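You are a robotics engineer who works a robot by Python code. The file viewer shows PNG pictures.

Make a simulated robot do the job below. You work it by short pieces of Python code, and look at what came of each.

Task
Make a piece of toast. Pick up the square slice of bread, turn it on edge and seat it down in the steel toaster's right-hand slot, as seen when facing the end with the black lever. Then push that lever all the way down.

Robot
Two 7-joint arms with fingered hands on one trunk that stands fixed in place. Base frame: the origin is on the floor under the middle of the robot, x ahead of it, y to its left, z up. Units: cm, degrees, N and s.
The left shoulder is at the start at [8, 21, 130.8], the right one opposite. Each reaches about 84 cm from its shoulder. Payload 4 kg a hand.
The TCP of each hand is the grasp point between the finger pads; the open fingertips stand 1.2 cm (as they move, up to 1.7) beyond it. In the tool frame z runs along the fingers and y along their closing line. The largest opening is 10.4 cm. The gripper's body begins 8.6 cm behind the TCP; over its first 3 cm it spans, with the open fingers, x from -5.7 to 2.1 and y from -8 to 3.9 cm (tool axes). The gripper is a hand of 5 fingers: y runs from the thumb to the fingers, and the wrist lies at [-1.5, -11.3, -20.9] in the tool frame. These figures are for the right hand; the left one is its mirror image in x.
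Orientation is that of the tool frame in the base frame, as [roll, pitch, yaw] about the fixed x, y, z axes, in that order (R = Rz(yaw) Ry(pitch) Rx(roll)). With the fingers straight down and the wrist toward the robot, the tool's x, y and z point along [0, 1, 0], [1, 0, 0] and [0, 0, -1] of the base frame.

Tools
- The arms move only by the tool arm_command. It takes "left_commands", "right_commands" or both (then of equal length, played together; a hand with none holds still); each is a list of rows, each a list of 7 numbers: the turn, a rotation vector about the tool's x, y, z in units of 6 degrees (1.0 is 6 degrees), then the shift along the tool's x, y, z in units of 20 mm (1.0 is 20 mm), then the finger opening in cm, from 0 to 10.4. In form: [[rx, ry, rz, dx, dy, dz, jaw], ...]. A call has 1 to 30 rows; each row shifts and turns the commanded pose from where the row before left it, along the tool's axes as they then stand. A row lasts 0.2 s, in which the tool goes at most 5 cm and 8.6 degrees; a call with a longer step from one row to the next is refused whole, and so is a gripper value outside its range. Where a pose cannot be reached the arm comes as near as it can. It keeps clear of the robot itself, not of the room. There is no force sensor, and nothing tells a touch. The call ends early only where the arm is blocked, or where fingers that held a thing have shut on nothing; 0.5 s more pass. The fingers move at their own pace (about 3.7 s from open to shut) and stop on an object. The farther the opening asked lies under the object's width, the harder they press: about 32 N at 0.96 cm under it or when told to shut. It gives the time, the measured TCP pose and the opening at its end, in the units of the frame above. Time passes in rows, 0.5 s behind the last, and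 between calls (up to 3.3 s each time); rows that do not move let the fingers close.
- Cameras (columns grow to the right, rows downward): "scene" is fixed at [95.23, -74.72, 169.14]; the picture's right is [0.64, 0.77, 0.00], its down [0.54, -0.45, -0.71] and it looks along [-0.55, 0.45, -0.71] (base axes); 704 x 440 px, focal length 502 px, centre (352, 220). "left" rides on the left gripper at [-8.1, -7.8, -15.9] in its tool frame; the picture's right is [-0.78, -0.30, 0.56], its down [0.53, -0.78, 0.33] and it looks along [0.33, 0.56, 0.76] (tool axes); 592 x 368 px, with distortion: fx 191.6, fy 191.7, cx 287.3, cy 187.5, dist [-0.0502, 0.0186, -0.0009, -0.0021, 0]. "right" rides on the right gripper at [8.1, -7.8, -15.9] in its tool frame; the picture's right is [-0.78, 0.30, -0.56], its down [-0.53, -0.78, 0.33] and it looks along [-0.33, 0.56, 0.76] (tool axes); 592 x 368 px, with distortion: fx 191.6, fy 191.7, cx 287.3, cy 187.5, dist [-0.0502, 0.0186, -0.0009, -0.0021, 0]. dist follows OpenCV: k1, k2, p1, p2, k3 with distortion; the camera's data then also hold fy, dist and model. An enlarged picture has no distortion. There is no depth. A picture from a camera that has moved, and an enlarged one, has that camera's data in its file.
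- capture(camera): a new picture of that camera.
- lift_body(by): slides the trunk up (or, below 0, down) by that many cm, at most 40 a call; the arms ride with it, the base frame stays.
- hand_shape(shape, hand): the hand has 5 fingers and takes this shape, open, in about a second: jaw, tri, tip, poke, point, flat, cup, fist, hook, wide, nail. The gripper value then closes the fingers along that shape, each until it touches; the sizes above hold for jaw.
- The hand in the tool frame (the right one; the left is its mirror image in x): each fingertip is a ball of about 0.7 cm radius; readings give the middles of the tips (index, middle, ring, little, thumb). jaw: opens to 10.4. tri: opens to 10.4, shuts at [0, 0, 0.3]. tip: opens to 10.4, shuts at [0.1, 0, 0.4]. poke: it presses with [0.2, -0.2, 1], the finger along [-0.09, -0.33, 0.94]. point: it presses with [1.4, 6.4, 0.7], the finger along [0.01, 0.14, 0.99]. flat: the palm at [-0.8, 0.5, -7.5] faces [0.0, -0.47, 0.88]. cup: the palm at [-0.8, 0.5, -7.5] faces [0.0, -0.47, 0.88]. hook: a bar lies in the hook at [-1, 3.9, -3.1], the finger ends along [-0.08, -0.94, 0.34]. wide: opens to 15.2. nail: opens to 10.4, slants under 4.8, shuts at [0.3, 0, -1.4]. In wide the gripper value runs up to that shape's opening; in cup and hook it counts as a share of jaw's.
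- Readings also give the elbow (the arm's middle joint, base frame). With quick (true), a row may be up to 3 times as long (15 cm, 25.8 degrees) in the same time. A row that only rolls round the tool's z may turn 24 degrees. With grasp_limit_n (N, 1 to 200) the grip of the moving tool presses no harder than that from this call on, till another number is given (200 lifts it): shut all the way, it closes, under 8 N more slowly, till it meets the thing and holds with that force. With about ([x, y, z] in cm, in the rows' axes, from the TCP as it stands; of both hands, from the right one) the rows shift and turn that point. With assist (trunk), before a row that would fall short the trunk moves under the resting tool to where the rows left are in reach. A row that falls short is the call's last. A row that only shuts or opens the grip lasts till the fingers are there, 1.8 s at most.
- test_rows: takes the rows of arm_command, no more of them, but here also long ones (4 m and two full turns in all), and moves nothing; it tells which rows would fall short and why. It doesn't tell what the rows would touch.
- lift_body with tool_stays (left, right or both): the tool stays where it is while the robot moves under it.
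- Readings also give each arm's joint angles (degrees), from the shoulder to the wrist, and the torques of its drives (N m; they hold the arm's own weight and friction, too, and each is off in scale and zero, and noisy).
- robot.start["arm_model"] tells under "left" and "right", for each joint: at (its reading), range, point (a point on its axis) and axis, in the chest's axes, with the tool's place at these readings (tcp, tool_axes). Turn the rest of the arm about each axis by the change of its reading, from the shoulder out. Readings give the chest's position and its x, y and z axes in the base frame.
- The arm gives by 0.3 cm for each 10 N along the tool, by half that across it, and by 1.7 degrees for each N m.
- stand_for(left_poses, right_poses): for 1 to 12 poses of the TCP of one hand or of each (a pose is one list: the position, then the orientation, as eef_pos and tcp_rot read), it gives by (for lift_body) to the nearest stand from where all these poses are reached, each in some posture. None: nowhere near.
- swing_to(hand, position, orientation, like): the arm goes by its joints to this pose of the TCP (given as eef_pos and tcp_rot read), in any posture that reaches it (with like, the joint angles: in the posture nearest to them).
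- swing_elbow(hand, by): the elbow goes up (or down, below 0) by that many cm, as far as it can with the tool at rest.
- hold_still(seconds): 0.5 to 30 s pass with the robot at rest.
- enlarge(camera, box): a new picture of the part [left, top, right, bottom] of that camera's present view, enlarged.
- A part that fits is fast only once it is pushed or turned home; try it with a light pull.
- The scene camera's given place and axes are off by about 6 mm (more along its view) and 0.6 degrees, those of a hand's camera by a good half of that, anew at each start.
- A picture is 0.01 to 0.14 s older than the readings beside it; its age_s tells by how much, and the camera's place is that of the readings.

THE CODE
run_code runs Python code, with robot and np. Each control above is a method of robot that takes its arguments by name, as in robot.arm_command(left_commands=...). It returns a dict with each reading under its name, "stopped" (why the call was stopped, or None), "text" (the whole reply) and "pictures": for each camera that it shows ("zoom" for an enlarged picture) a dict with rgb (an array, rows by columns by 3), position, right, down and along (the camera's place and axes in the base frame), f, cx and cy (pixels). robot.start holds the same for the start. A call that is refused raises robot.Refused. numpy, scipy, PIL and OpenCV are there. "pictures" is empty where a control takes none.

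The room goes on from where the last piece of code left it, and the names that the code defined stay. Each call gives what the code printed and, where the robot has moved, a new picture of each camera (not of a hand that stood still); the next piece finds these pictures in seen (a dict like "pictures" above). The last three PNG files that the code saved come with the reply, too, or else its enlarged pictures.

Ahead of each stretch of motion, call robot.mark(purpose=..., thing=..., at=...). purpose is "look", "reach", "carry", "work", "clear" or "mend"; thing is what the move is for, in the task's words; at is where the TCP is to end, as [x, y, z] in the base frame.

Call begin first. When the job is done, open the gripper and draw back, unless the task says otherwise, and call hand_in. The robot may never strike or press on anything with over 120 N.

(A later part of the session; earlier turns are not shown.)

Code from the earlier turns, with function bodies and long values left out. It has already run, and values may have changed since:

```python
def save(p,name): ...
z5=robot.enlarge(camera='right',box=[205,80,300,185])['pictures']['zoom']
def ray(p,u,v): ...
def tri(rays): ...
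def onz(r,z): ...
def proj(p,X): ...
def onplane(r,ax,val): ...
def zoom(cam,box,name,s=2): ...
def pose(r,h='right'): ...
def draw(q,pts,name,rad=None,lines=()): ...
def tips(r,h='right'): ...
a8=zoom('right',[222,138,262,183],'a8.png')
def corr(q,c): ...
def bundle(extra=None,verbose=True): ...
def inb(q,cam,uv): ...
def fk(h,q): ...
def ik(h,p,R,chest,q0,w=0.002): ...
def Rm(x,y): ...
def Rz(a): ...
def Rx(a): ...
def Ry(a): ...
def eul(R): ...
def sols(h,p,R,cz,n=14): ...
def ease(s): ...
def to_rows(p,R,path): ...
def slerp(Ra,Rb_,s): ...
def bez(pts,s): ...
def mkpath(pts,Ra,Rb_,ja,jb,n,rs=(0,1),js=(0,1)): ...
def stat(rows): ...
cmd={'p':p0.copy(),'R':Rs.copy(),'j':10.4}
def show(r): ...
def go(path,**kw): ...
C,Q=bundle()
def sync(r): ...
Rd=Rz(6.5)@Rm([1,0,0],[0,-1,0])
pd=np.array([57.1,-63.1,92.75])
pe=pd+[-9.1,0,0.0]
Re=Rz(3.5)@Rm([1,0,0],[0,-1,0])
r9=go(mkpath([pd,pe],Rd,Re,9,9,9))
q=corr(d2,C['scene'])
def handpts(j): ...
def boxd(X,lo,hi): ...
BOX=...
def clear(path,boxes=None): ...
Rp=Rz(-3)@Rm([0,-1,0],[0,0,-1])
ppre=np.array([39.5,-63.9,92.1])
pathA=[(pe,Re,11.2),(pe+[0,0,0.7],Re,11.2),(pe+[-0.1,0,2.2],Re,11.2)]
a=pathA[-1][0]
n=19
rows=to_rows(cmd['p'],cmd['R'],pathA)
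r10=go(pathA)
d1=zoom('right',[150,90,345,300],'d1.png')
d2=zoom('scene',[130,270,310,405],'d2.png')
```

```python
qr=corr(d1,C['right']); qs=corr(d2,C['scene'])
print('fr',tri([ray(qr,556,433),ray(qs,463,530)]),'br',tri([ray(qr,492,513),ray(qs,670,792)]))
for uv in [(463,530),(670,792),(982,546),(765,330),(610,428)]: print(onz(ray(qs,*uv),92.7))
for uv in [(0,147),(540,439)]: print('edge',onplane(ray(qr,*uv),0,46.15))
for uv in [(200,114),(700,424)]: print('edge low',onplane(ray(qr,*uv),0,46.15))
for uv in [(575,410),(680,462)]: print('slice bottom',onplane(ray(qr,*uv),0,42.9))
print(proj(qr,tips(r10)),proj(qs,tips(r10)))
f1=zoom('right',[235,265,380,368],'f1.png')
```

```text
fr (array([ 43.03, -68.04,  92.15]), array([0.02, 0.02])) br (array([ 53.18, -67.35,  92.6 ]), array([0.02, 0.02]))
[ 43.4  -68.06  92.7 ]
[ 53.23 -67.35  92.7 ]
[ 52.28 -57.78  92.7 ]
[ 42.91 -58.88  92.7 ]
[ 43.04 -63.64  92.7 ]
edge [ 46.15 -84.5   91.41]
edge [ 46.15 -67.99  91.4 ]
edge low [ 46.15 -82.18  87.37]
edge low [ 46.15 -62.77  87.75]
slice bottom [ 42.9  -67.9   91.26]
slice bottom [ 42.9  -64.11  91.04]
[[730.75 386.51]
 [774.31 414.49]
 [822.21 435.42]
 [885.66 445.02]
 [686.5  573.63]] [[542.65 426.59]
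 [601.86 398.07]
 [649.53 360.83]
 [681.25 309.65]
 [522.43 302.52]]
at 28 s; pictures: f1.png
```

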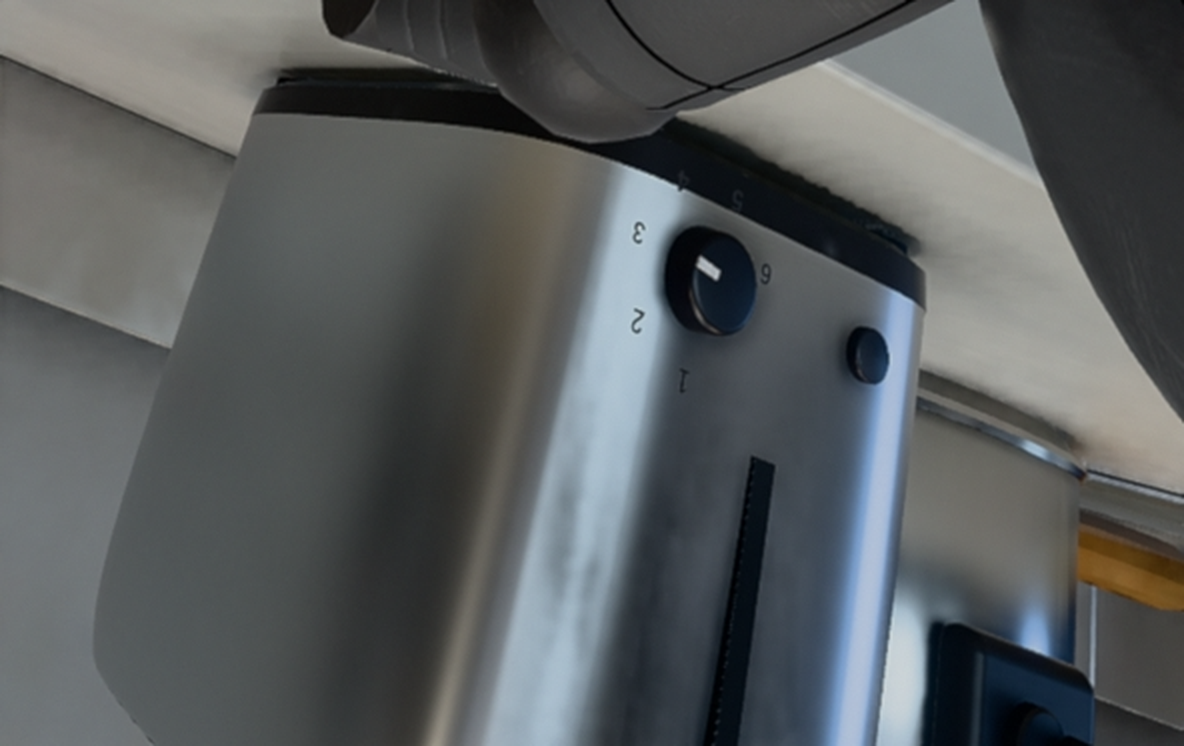

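```python
pp=np.array([44.55,-63.55,91.8])
path=mkpath([cmd['p'],pp+[-2.5,0,0],pp],Rp,Rp,4.0,2.8,6)+[(pp,Rp,0.3),(pp,Rp,0.3)]
r11=go(path,grasp_limit_n=4)
print(tips(r11))
d1=zoom('right',[200,150,345,300],'d1.png'); d2=zoom('scene',[130,270,310,405],'d2.png')
```

```text
(8, np.float64(0.0), np.float64(1.1127029830102912))
None t 31.1 [44.45, -63.55, 91.9] [-90.1, -0.5, -92.9] w 0.59
 q [82.9, 30.2, -25.3, 57.3, 62.8, -62.2, 105.5] tq [1.65, 13.33, 0.98, 6.2, 1.18, 0.23, -0.14] elbow [8.8, -34.7, 104.11] chest [0.27, -0.25, 130.72]
 tips [[0.58, 0.71, 0.43], [-1.08, 0.87, 0.27], [-2.71, 0.27, 0.03], [-4.32, 0.65, -1.21], [0.0, -0.92, 0.24]]
 cmd [ 44.55 -63.55  91.8 ] [-90.   0. -93.]
[[ 44.85 -64.16  91.19]
 [ 44.77 -62.49  91.02]
 [ 44.62 -60.85  91.61]
 [ 43.46 -59.18  91.21]
 [ 44.69 -63.55  92.82]]
at 31 s; pictures: scene, right, d1.png, d2.png
```

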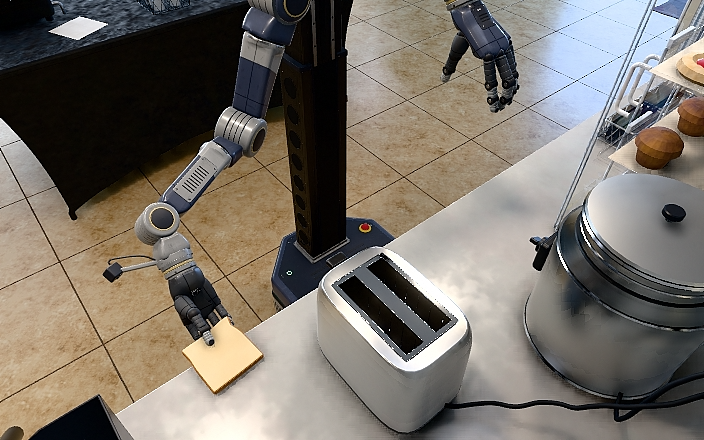

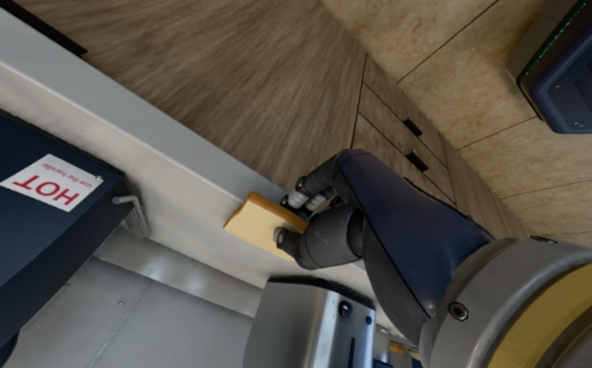

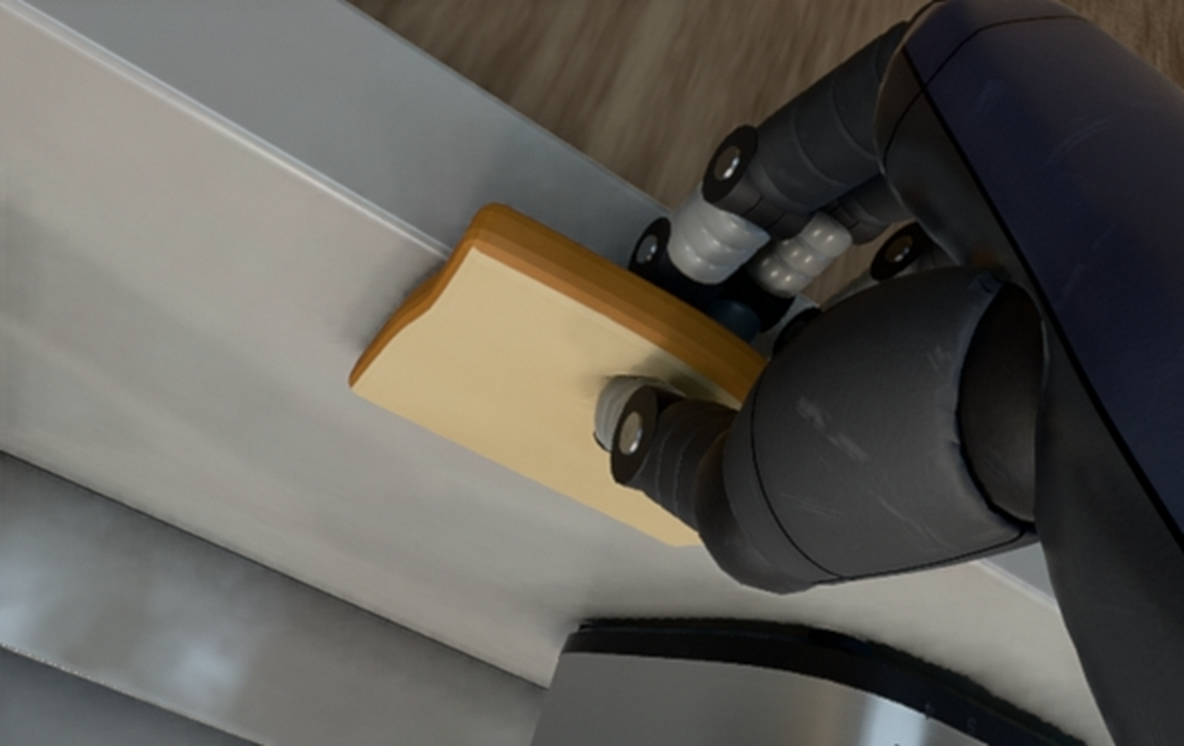

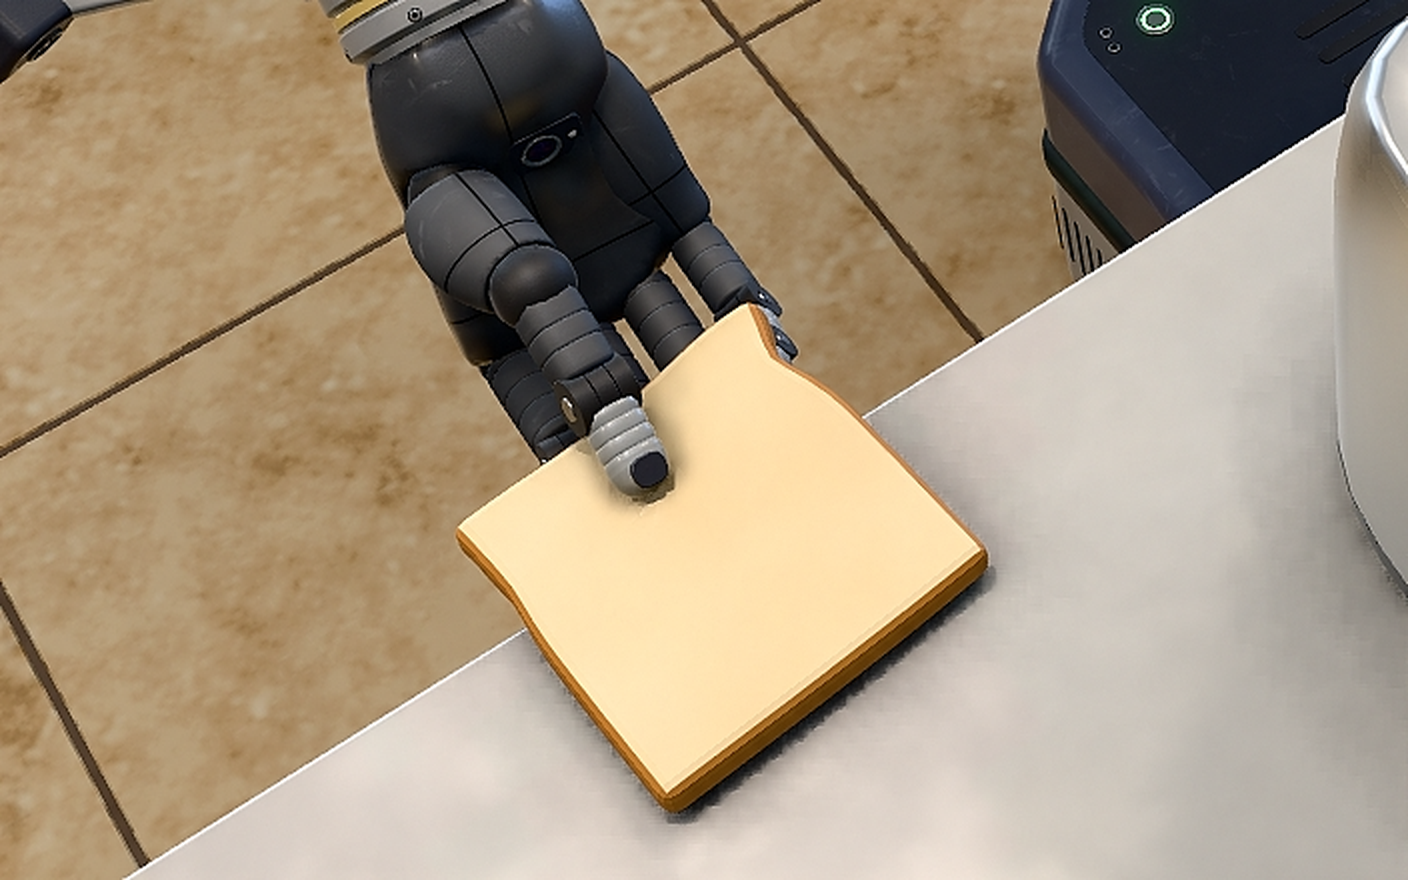

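```python
def Rh(th,ps): return Rz(ps)@Ry(th)@Rz(-5.7)@Rp
n=15; pathB=[]
for i in range(1,n+1):
    u=i/n; s=0.5*u+0.5*ease(u)
    th=82*(0.75*u+0.25*ease(u)); ps=5.7+48*np.clip((u-0.25)/0.75,0,1)**1.4
    pathB.append((bez([pp,pp+[0,0,5],[46.5,-62,102.5],[50,-59,106]],s),Rh(th,ps),0.3))
rows=to_rows(cmd['p'],cmd['R'],pathB); print(stat(rows)); t=robot.test_rows(right_commands=rows)['text']; print(t)
SL=(np.array([[53.35,-67.5,91.95],[52.4,-57.6,91.95]])-pp)@Rp
for p,R,j in pathB: print((SL@R.T+p).ravel())
clear(pathB,{k:BOX[k] for k in ['counter','toaster','waffle']})
```

```text
(15, np.float64(7.58556330145626), np.float64(1.379015871409753))
every row is in reach
right fingertips at the last pose, as now bent (base frame): [[50.1, -59.9, 105.6], [48.6, -59.0, 105.4], [47.6, -57.6, 105.5], [45.9, -56.9, 106.4], [50.5, -58.3, 105.9]]
[ 53.35 -67.49  91.91  52.4  -57.59  91.91]
[ 53.31 -67.47  91.99  52.36 -57.57  91.98]
[ 53.26 -67.42  92.18  52.31 -57.52  92.17]
[ 53.2  -67.28  92.47  52.2  -57.39  92.45]
[ 53.24 -66.86  92.85  51.9  -57.    92.83]
[ 53.31 -66.28  93.3   51.49 -56.5   93.28]
[ 53.4  -65.61  93.81  51.   -55.96  93.79]
[ 53.5  -64.88  94.37  50.46 -55.42  94.34]
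[ 53.61 -64.14  94.94  49.87 -54.93  94.92]
[ 53.74 -63.42  95.52  49.28 -54.53  95.49]
[ 53.89 -62.74  96.07  48.68 -54.26  96.04]
[ 54.06 -62.12  96.59  48.11 -54.15  96.55]
[ 54.25 -61.58  97.05  47.58 -54.21  97.01]
[ 54.45 -61.14  97.43  47.09 -54.46  97.4 ]
[ 54.65 -60.79  97.74  46.64 -54.89  97.7 ]
[ 44.56 -63.54  92.4 ] 0.3 {'counter': 0.4, 'toaster': 13.5, 'waffle': 8.4}
[ 44.6  -63.51  93.18] 0.3 {'counter': 0.7, 'toaster': 13.5, 'waffle': 7.9}
[ 44.68 -63.44  94.12] 0.3 {'counter': 1.3, 'toaster': 13.5, 'waffle': 7.4}
[ 44.83 -63.32  95.19] 0.3 {'counter': 2.1, 'toaster': 13.4, 'waffle': 6.9}
[ 45.05 -63.14  96.35] 0.3 {'counter': 3.2, 'toaster': 13.3, 'waffle': 6.3}
[ 45.36 -62.9   97.58] 0.3 {'counter': 4.3, 'toaster': 13.1, 'waffle': 6.5}
[ 45.74 -62.58  98.84] 0.3 {'counter': 5.5, 'toaster': 12.9, 'waffle': 7.5}
[ 46.2  -62.2  100.08] 0.3 {'counter': 6.7, 'toaster': 12.6, 'waffle': 9.1}
[ 46.73 -61.76 101.27] 0.3 {'counter': 7.9, 'toaster': 12.2, 'waffle': 10.9}
[ 47.31 -61.28 102.38] 0.3 {'counter': 9.1, 'toaster': 11.5, 'waffle': 12.8}
[ 47.91 -60.78 103.39] 0.3 {'counter': 10.1, 'toaster': 10.5, 'waffle': 13.5}
[ 48.51 -60.27 104.26] 0.3 {'counter': 11.1, 'toaster': 9.5, 'waffle': 13.9}
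[ 49.08 -59.78 104.99] 0.3 {'counter': 11.9, 'toaster': 8.4, 'waffle': 14.3}
[ 49.59 -59.35 105.57] 0.3 {'counter': 12.5, 'toaster': 7.4, 'waffle': 14.8}
[ 50. -59. 106.] 0.3 {'counter': 13.0, 'toaster': 6.7, 'waffle': 15.3}
at 31 s; pictures: scene
```

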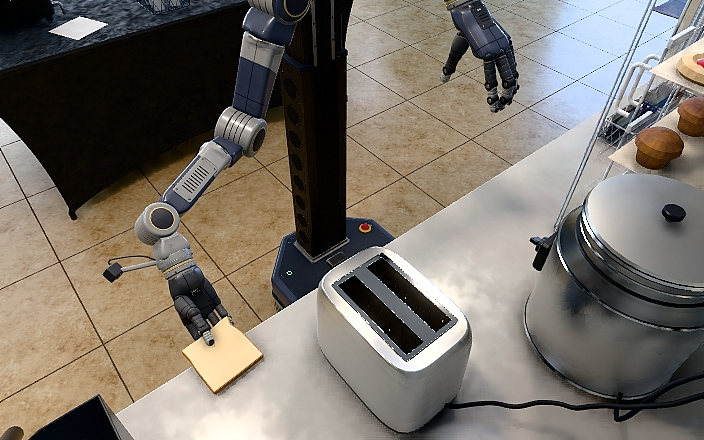

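```python
n=16; pathB=[]
for i in range(1,n+1):
    u=i/n; s=0.5*u+0.5*ease(u)
    th=84*(0.85*u+0.15*ease(u)); ps=5.7+62*np.clip((u-0.25)/0.75,0,1)**1.25
    pathB.append((bez([pp,pp+[0,0,5],[48,-62,101.5],[52.5,-59.5,106]],s),Rh(th,ps),0.3))
rows=to_rows(cmd['p'],cmd['R'],pathB); print(stat(rows)); t=robot.test_rows(right_commands=rows)['text']; print(t)
clear(pathB[-5:],{k:BOX[k] for k in ['counter','toaster','waffle']})
if t.startswith('every') and stat(rows)[1]<8.5:
    robot.mark(purpose='carry',thing='square slice of bread',at=[65.5,-44.9,111.5])
    r12=go(pathB); print(tips(r12))
    d1=zoom('right',[170,130,345,310],'d1.png'); d2=zoom('scene',[150,240,370,420],'d2.png')
```

```text
(16, np.float64(7.932665780303617), np.float64(1.3710964320572059))
every row is in reach
right fingertips at the last pose, as now bent (base frame): [[52.8, -60.4, 105.6], [51.2, -59.9, 105.4], [49.9, -58.7, 105.5], [48.1, -58.4, 106.4], [52.8, -58.7, 105.9]]
[ 49.91 -60.9  103.23] 0.3 {'counter': 10.0, 'toaster': 9.5, 'waffle': 12.5}
[ 50.68 -60.49 104.1 ] 0.3 {'counter': 10.9, 'toaster': 8.5, 'waffle': 12.9}
[ 51.39 -60.11 104.86] 0.3 {'counter': 11.7, 'toaster': 7.5, 'waffle': 13.4}
[ 52.01 -59.77 105.5 ] 0.3 {'counter': 12.4, 'toaster': 6.7, 'waffle': 13.9}
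[ 52.5 -59.5 106. ] 0.3 {'counter': 13.0, 'toaster': 6.0, 'waffle': 14.5}
(16, np.float64(7.932665780303617), np.float64(1.3710964320572059))
None t 34.8 [52.44, -59.44, 105.97] [-174.1, -8.7, -23.0] w 0.6
 q [57.1, 73.3, -63.3, 54.4, 27.8, -98.4, 100.4] tq [1.75, 18.12, 2.51, 3.81, -0.92, 0.09, -0.13] elbow [22.06, -46.02, 120.94] chest [0.38, -0.06, 130.71]
 tips [[0.57, 0.58, 0.37], [-1.08, 0.87, 0.27], [-2.71, 0.27, 0.03], [-4.32, 0.65, -1.21], [0.0, -0.92, 0.24]]
 cmd [ 52.5 -59.5 106. ] [-173.93   -8.65  -23.22]
[[ 52.81 -60.18 105.63]
 [ 51.18 -59.82 105.45]
 [ 49.88 -58.64 105.5 ]
 [ 48.05 -58.41 106.44]
 [ 52.83 -58.58 105.83]]
at 35 s; pictures: scene, right, d1.png, d2.png
```

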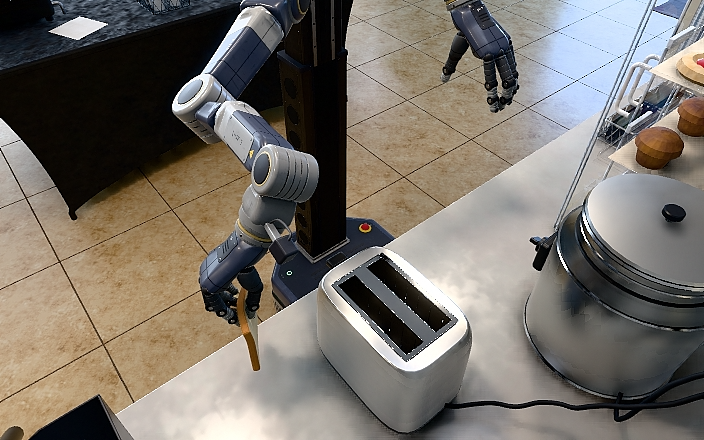

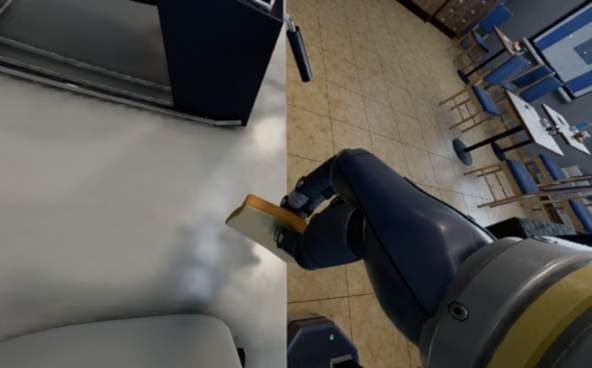

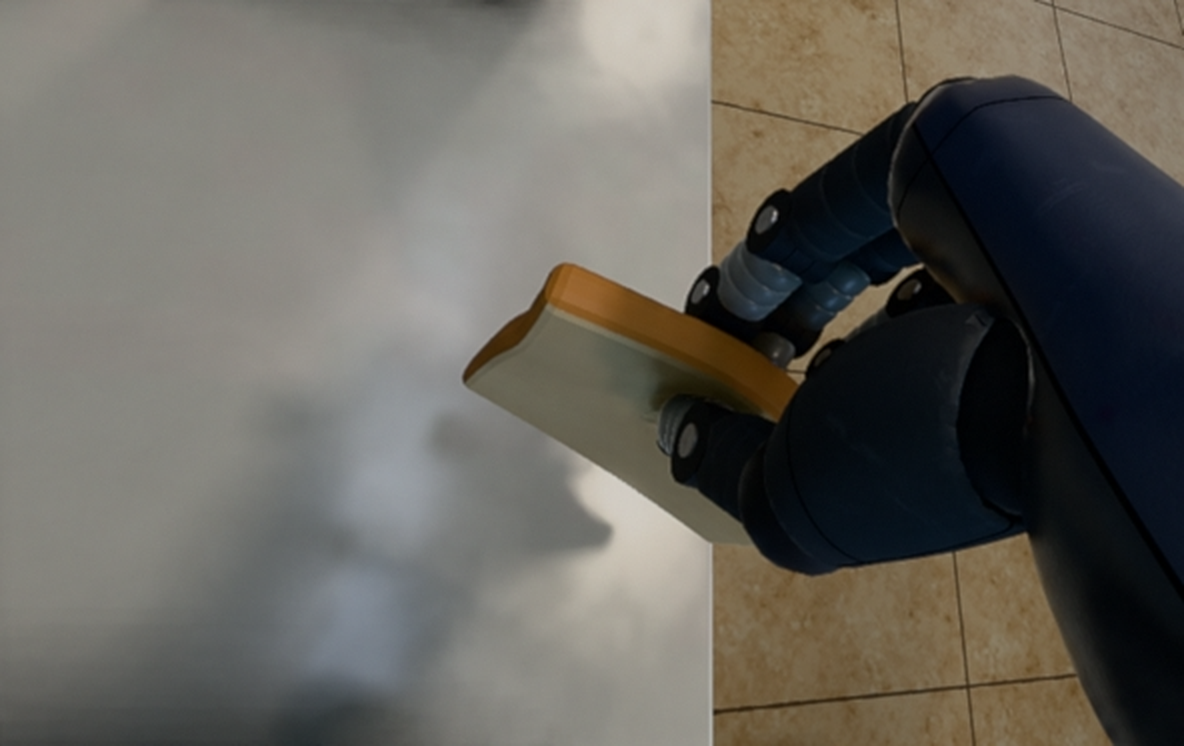

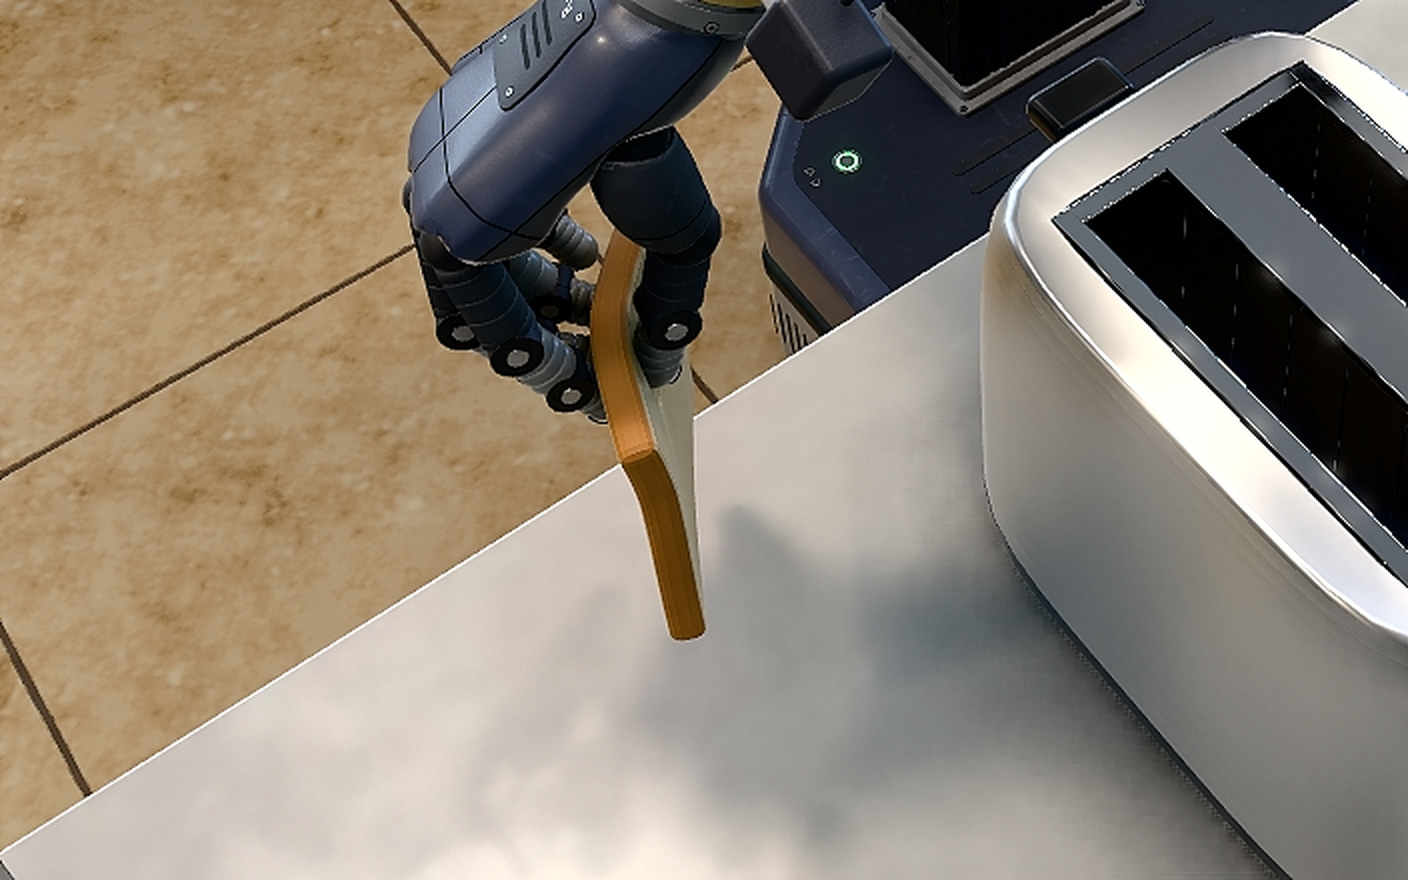

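```python
qr=corr(d1,C['right']); qs=corr(d2,C['scene']); p,R=pose(r12)
A_,e=tri([ray(qr,465,384),ray(qs,705,629)]); T_,e2=tri([ray(qr,549,304),ray(qs,657,447)])
At=(A_-p)@R; Tt=(T_-p)@R; print(A_,e,At,T_,e2,Tt,np.linalg.norm(At-Tt))
o,d=ray(qr,713,542)
for t in np.arange(24,30,0.5):
    X=o+t*d; print(t,(X-p)@R,np.linalg.norm(X-A_).round(2),np.degrees(np.arccos((X-A_)@(T_-A_)/np.linalg.norm(X-A_)/np.linalg.norm(T_-A_))).round(1),proj(qs,X)[0])
g1=zoom('left',[480,0,592,130],'g1.png')
```

```text
[ 57.05 -60.6   97.78] [0.06 0.06] [3.41 0.18 8.84] [ 56.56 -60.56 107.72] [0.09 0.09] [ 4.45 -0.68 -1.03] 9.957252413873574
24.0 [-4.31 -1.67  4.77] 8.92 67.7 [695.94 353.22]
24.5 [-4.56 -1.55  5.19] 8.93 70.9 [694.65 357.24]
25.0 [-4.81 -1.44  5.61] 8.98 74.0 [693.37 361.22]
25.5 [-5.06 -1.32  6.03] 9.05 77.0 [692.11 365.16]
26.0 [-5.31 -1.21  6.45] 9.14 80.1 [690.85 369.05]
26.5 [-5.56 -1.09  6.86] 9.27 83.0 [689.62 372.91]
27.0 [-5.81 -0.98  7.28] 9.41 85.9 [688.39 376.73]
27.5 [-6.06 -0.86  7.7 ] 9.59 88.6 [687.18 380.5 ]
28.0 [-6.31 -0.75  8.12] 9.78 91.3 [685.98 384.24]
28.5 [-6.55 -0.63  8.54] 10.0 93.9 [684.79 387.94]
29.0 [-6.8  -0.52  8.95] 10.23 96.3 [683.61 391.61]
29.5 [-7.05 -0.4   9.37] 10.49 98.6 [682.45 395.23]
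at 35 s; pictures: g1.png
```

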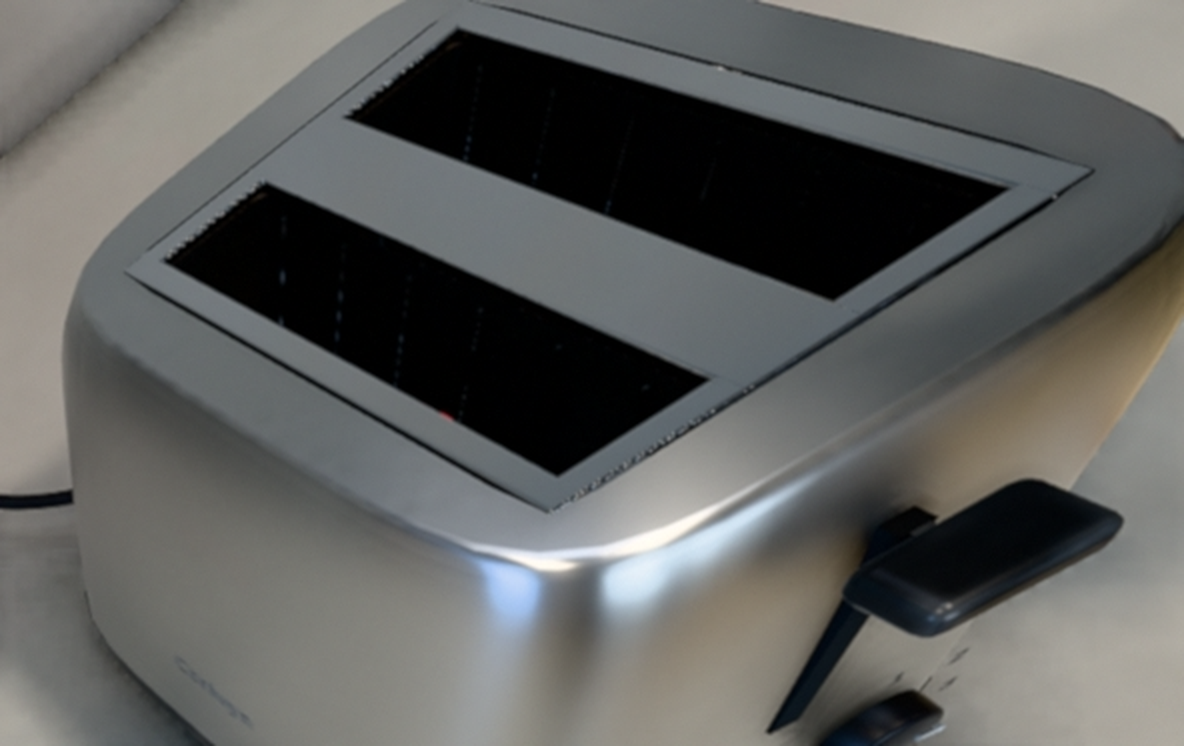

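```python
Nt=np.array([-6.07,-0.85,7.7])
ex=(At-Nt)/np.linalg.norm(At-Nt); bot=(At+Nt)/2+[0,0.6,0.2]
dn=bot-np.array([0,-0.1,0.3]); dn-=ex*(dn@ex); dn/=np.linalg.norm(dn)
Ms=np.stack([ex,np.cross(-dn,ex),-dn],1)
Ri=Rz(-0.15)@Ms.T; print(eul(Ri),dn)
ph=np.array([65.7,-44.92,110.6])-Ri@bot; print(ph)
pathC=mkpath([cmd['p'],[54,-59,120],[60,-50,124],ph],cmd['R'],Ri,0.3,0.3,15,rs=(0,0.75))
SL=np.array([At,Nt])+[0,0,0.2]
for p,R,j in pathC: print(p,boxd(SL@R.T+p,*BOX['toaster']))
rows=to_rows(cmd['p'],cmd['R'],pathC+[(ph-[0,0,4],Ri,.3),(ph-[0,0,7.5],Ri,.3)]); t=robot.test_rows(right_commands=rows)['text']; print(t)
if t.startswith('every'):
    r13=go(pathC); print(tips(r13))
    d1=zoom('right',[170,130,345,310],'d1.png'); d2=zoom('scene',[290,210,490,370],'d2.png'); d3=zoom('left',[420,0,592,110],'d3.png')
```

```text
[-177.23   -7.13    5.66] [-0.12  0.05  0.99]
[ 65.98 -45.04 119.17]
[ 52.64 -59.44 107.19] [10.09  8.23]
[ 52.91 -59.25 108.94] [9.77 8.13]
[ 53.33 -58.88 111.05] [9.23 7.85]
[ 53.93 -58.25 113.29] [8.41 7.29]
[ 54.74 -57.34 115.47] [7.28 6.41]
[ 55.74 -56.14 117.42] [5.87 5.19]
[ 56.92 -54.72 119.01] [4.47 3.91]
[ 58.23 -53.14 120.17] [3.56 3.16]
[ 59.62 -51.5  120.87] [3.32 3.21]
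[ 61.03 -49.91 121.12] [3.49 3.47]
[ 62.38 -48.45 121.01] [3.37 3.37]
[ 63.61 -47.2  120.62] [2.98 2.98]
[ 64.66 -46.2  120.1 ] [2.46 2.46]
[ 65.47 -45.48 119.57] [1.93 1.93]
[ 65.98 -45.04 119.17] [1.53 1.53]
every row is in reach
right fingertips at the last pose, as now bent (base frame): [[66.6, -45.5, 111.2], [65.0, -46.0, 111.1], [63.3, -45.5, 111.2], [61.6, -46.1, 112.2], [65.9, -44.1, 111.4]]
(15, np.float64(3.302843294375317), np.float64(2.4961314411705167))
None t 38.4 [65.99, -44.85, 119.18] [-177.6, -7.3, 5.6] w 0.6
 q [32.9, 90.3, -61.3, 40.9, 32.9, -98.3, 82.7] tq [1.92, 19.34, 1.59, 2.8, -1.13, 0.26, -0.14] elbow [32.17, -38.7, 130.26] chest [0.46, -0.25, 130.91]
 tips [[0.57, 0.58, 0.37], [-1.08, 0.87, 0.27], [-2.71, 0.27, 0.03], [-4.32, 0.65, -1.21], [0.0, -0.92, 0.24]]
 cmd [ 65.98 -45.04 119.17] [-177.23   -7.13    5.66]
[[ 66.66 -45.35 118.86]
 [ 65.05 -45.8  118.74]
 [ 63.35 -45.38 118.79]
 [ 61.64 -45.98 119.8 ]
 [ 65.92 -43.92 118.98]]
at 38 s; pictures: scene, right, d1.png, d2.png, d3.png
```

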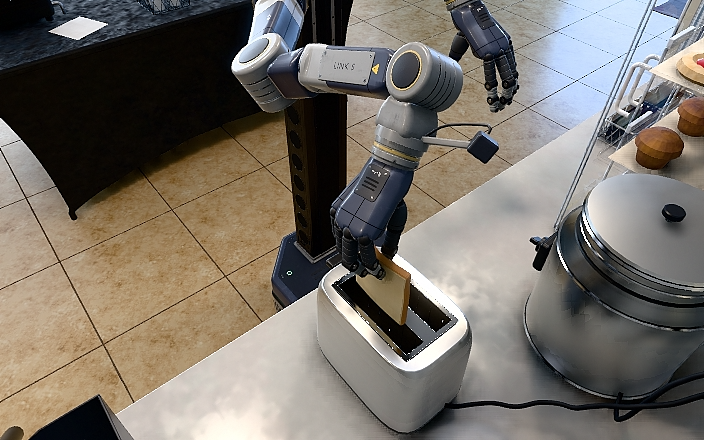

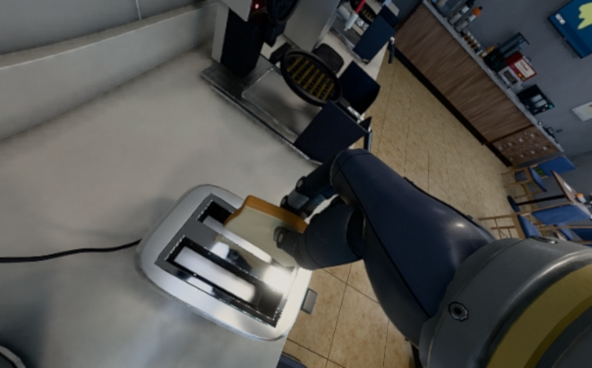

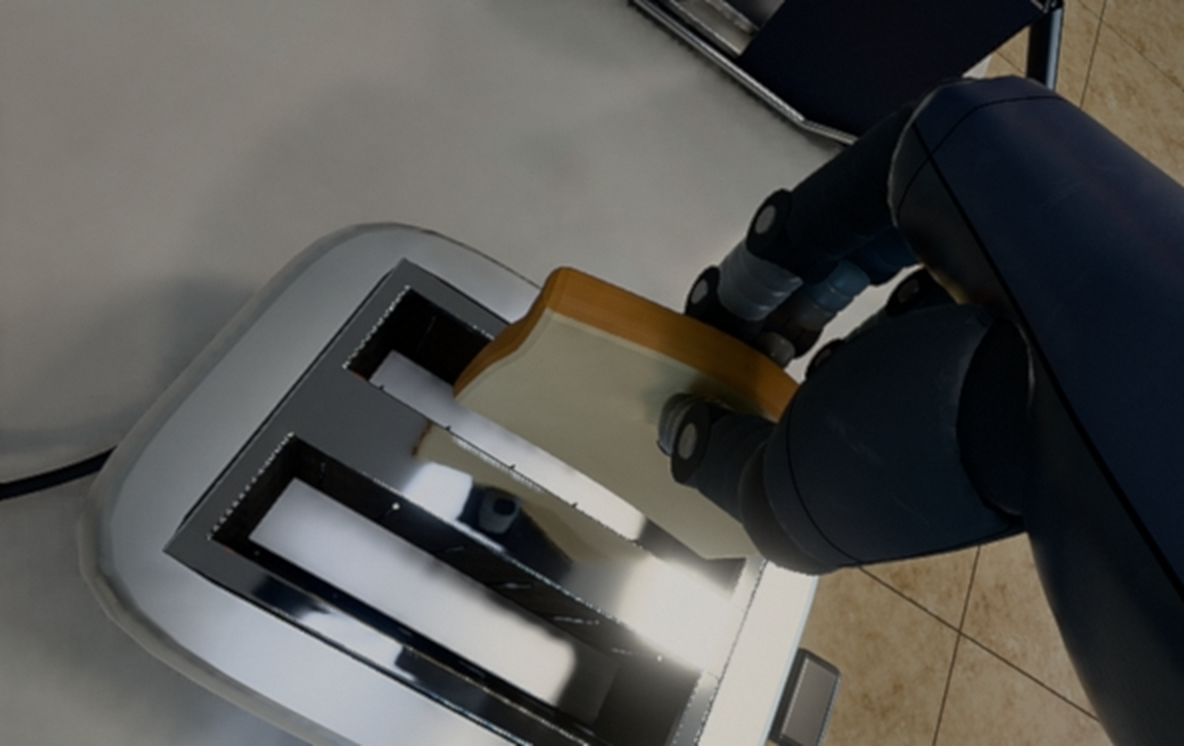

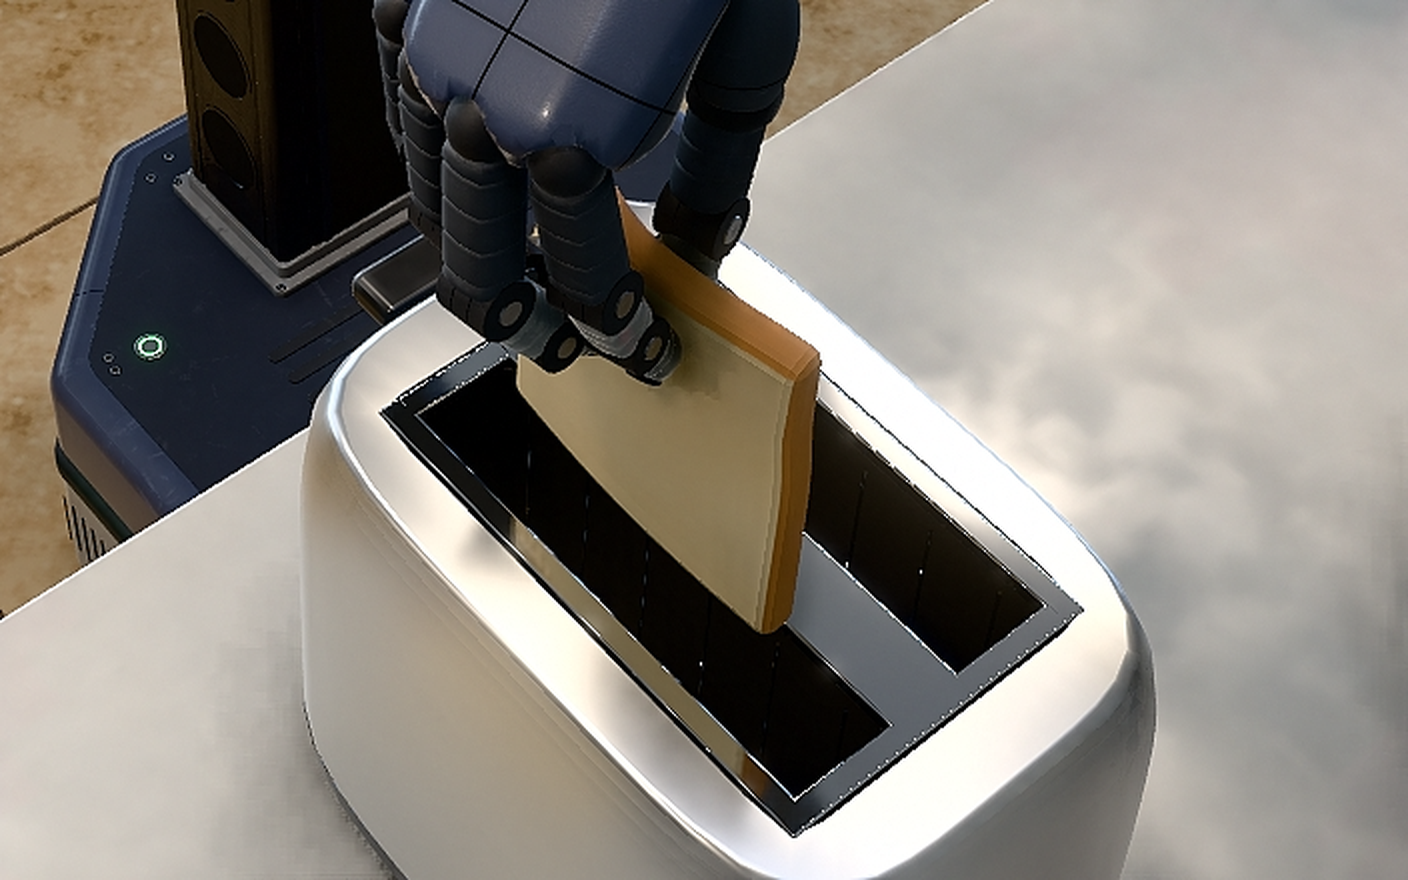

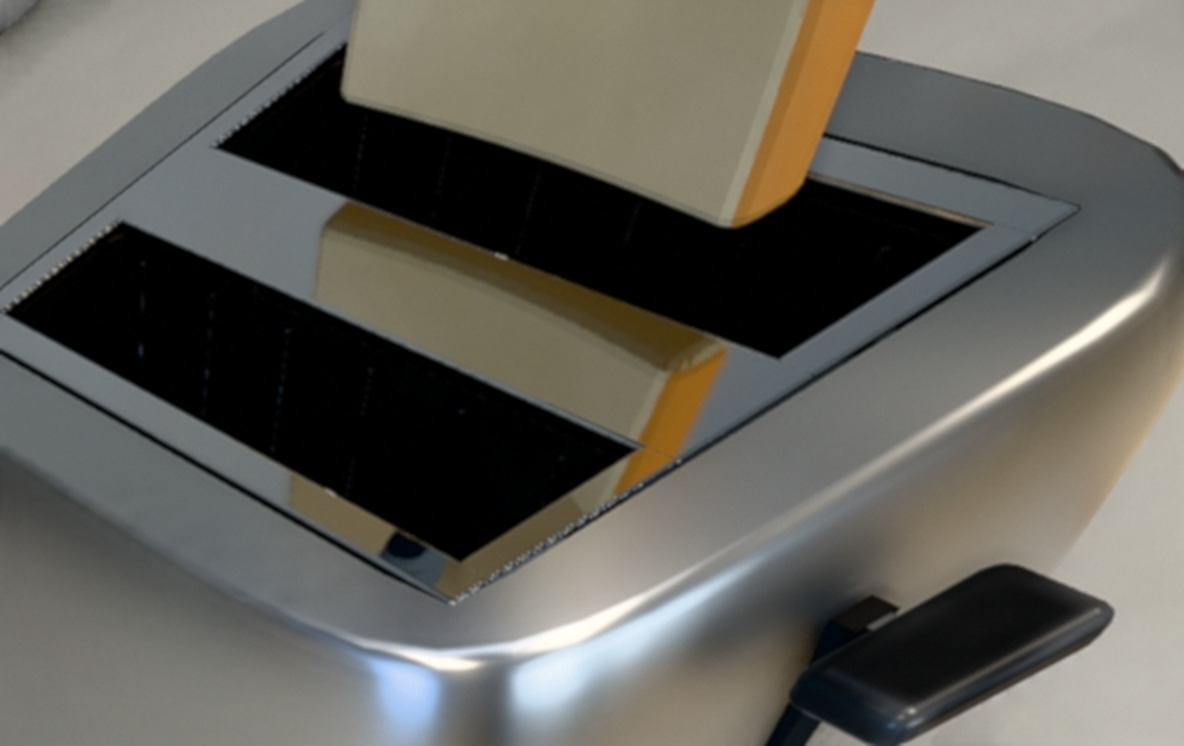

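```python
qr=corr(d1,C['right']); qs=corr(d2,C['scene']); ql=corr(d3,C['left'])
print('slot bl',tri([ray(qr,345,368),ray(qs,891,726),ray(ql,214,147)]))
print('slot br',tri([ray(qr,409,286),ray(qs,795,800)]))
print('slot fl',tri([ray(qr,732,598),ray(ql,780,358)]))
print('slice far, left face',tri([ray(qr,455,398),ray(qs,792,617),ray(ql,343,98)]))
print('slice near, left face',tri([ray(qr,704,559),ray(ql,732,227)]))
print('slice near, right face',tri([ray(qs,518,388),ray(ql,803,185)]))
print('slice far right face',onz(ray(qs,760,632),110.8),'mid right',onz(ray(qs,620,512),110.8),'mid left',onz(ray(ql,520,152),110.8))
print('floor',tri([ray(qr,393,350),ray(corr(z5,C['right']),755/2,313/2)]),tri([ray(qr,296,477),ray(corr(z5,C['right']),657/2,232/2)]),tri([ray(qr,248,537),ray(corr(z5,C['right']),617/2,197/2)]))
h1=zoom('right',[285,275,335,325],'h1.png')
print('groove bottom',tri([ray(corr(a8,C['right']),453,434),ray(corr(f1,C['right']),764,460),ray(corr(g1,C['left']),785,724)]))
```

```text
slot bl (array([ 73.78, -43.26, 109.11]), array([0.03, 0.02, 0.02]))
slot br (array([ 73.8 , -46.54, 109.13]), array([0.03, 0.03]))
slot fl (array([ 58.81, -43.31, 109.15]), array([0.04, 0.04]))
slice far, left face (array([ 70.56, -43.82, 110.72]), array([0.07, 0.05, 0.04]))
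slice near, left face (array([ 60.94, -43.61, 110.84]), array([0.04, 0.04]))
slice near, right face (array([ 60.84, -44.68, 110.84]), array([0.03, 0.03]))
slice far right face [ 70.47 -44.8  110.8 ] mid right [ 65.58 -45.14 110.8 ] mid left [ 65.81 -43.81 110.8 ]
floor (array([ 73.45, -46.01, 102.79]), array([0.07, 0.07])) (array([ 73.42, -40.4 , 102.89]), array([0.06, 0.06])) (array([ 73.47, -38.13, 102.96]), array([0.02, 0.02]))
groove bottom (array([ 54.27, -42.11,  98.14]), array([0.07, 0.03, 0.06]))
at 38 s; pictures: h1.png
```

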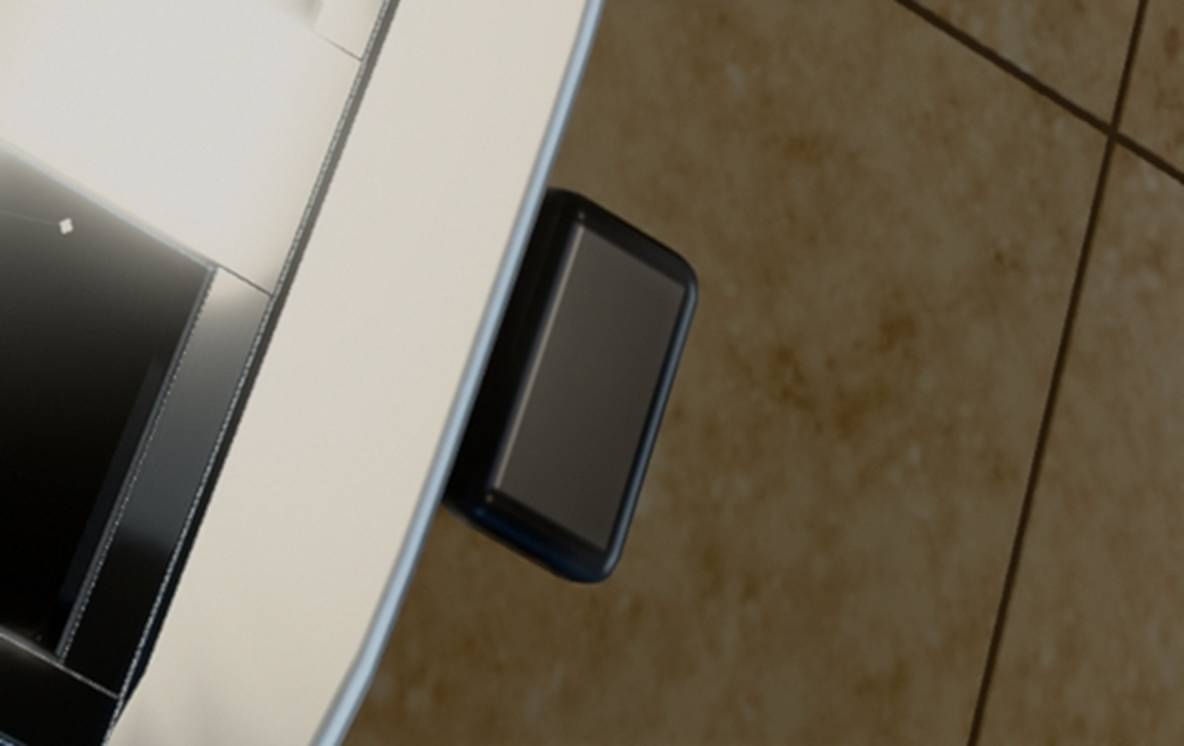

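```python
pseat=ph+np.array([0.3,-0.55,-7.65])
robot.mark(purpose='carry',thing='square slice of bread',at=[float(x) for x in pseat])
r14=go(mkpath([ph,ph+[0.3,-0.65,-0.8],ph+[0.3,-0.55,-3],pseat],Ri,Ri,0.3,0.3,10)); print(tips(r14))
d1=zoom('right',[150,130,345,330],'d1.png'); d2=zoom('scene',[290,220,490,380],'d2.png'); d3=zoom('left',[420,0,592,110],'d3.png')
```

```text
(10, np.float64(0.0), np.float64(1.226490535960225))
None t 40.7 [66.2, -45.57, 111.39] [-177.5, -7.5, 5.7] w 0.6
 q [34.5, 82.7, -64.6, 42.6, 31.6, -92.1, 86.6] tq [1.73, 20.13, 1.66, 3.2, -1.19, 0.22, -0.08] elbow [31.37, -39.18, 126.02] chest [0.47, -0.28, 130.71]
 tips [[0.57, 0.58, 0.37], [-1.08, 0.87, 0.27], [-2.71, 0.27, 0.03], [-4.32, 0.65, -1.21], [0.0, -0.92, 0.24]]
 cmd [ 66.28 -45.59 111.52] [-177.23   -7.13    5.66]
[[ 66.87 -46.07 111.07]
 [ 65.26 -46.53 110.94]
 [ 63.56 -46.1  110.99]
 [ 61.85 -46.71 112.  ]
 [ 66.13 -44.64 111.19]]
at 41 s; pictures: scene, right, d1.png, d2.png, d3.png
```

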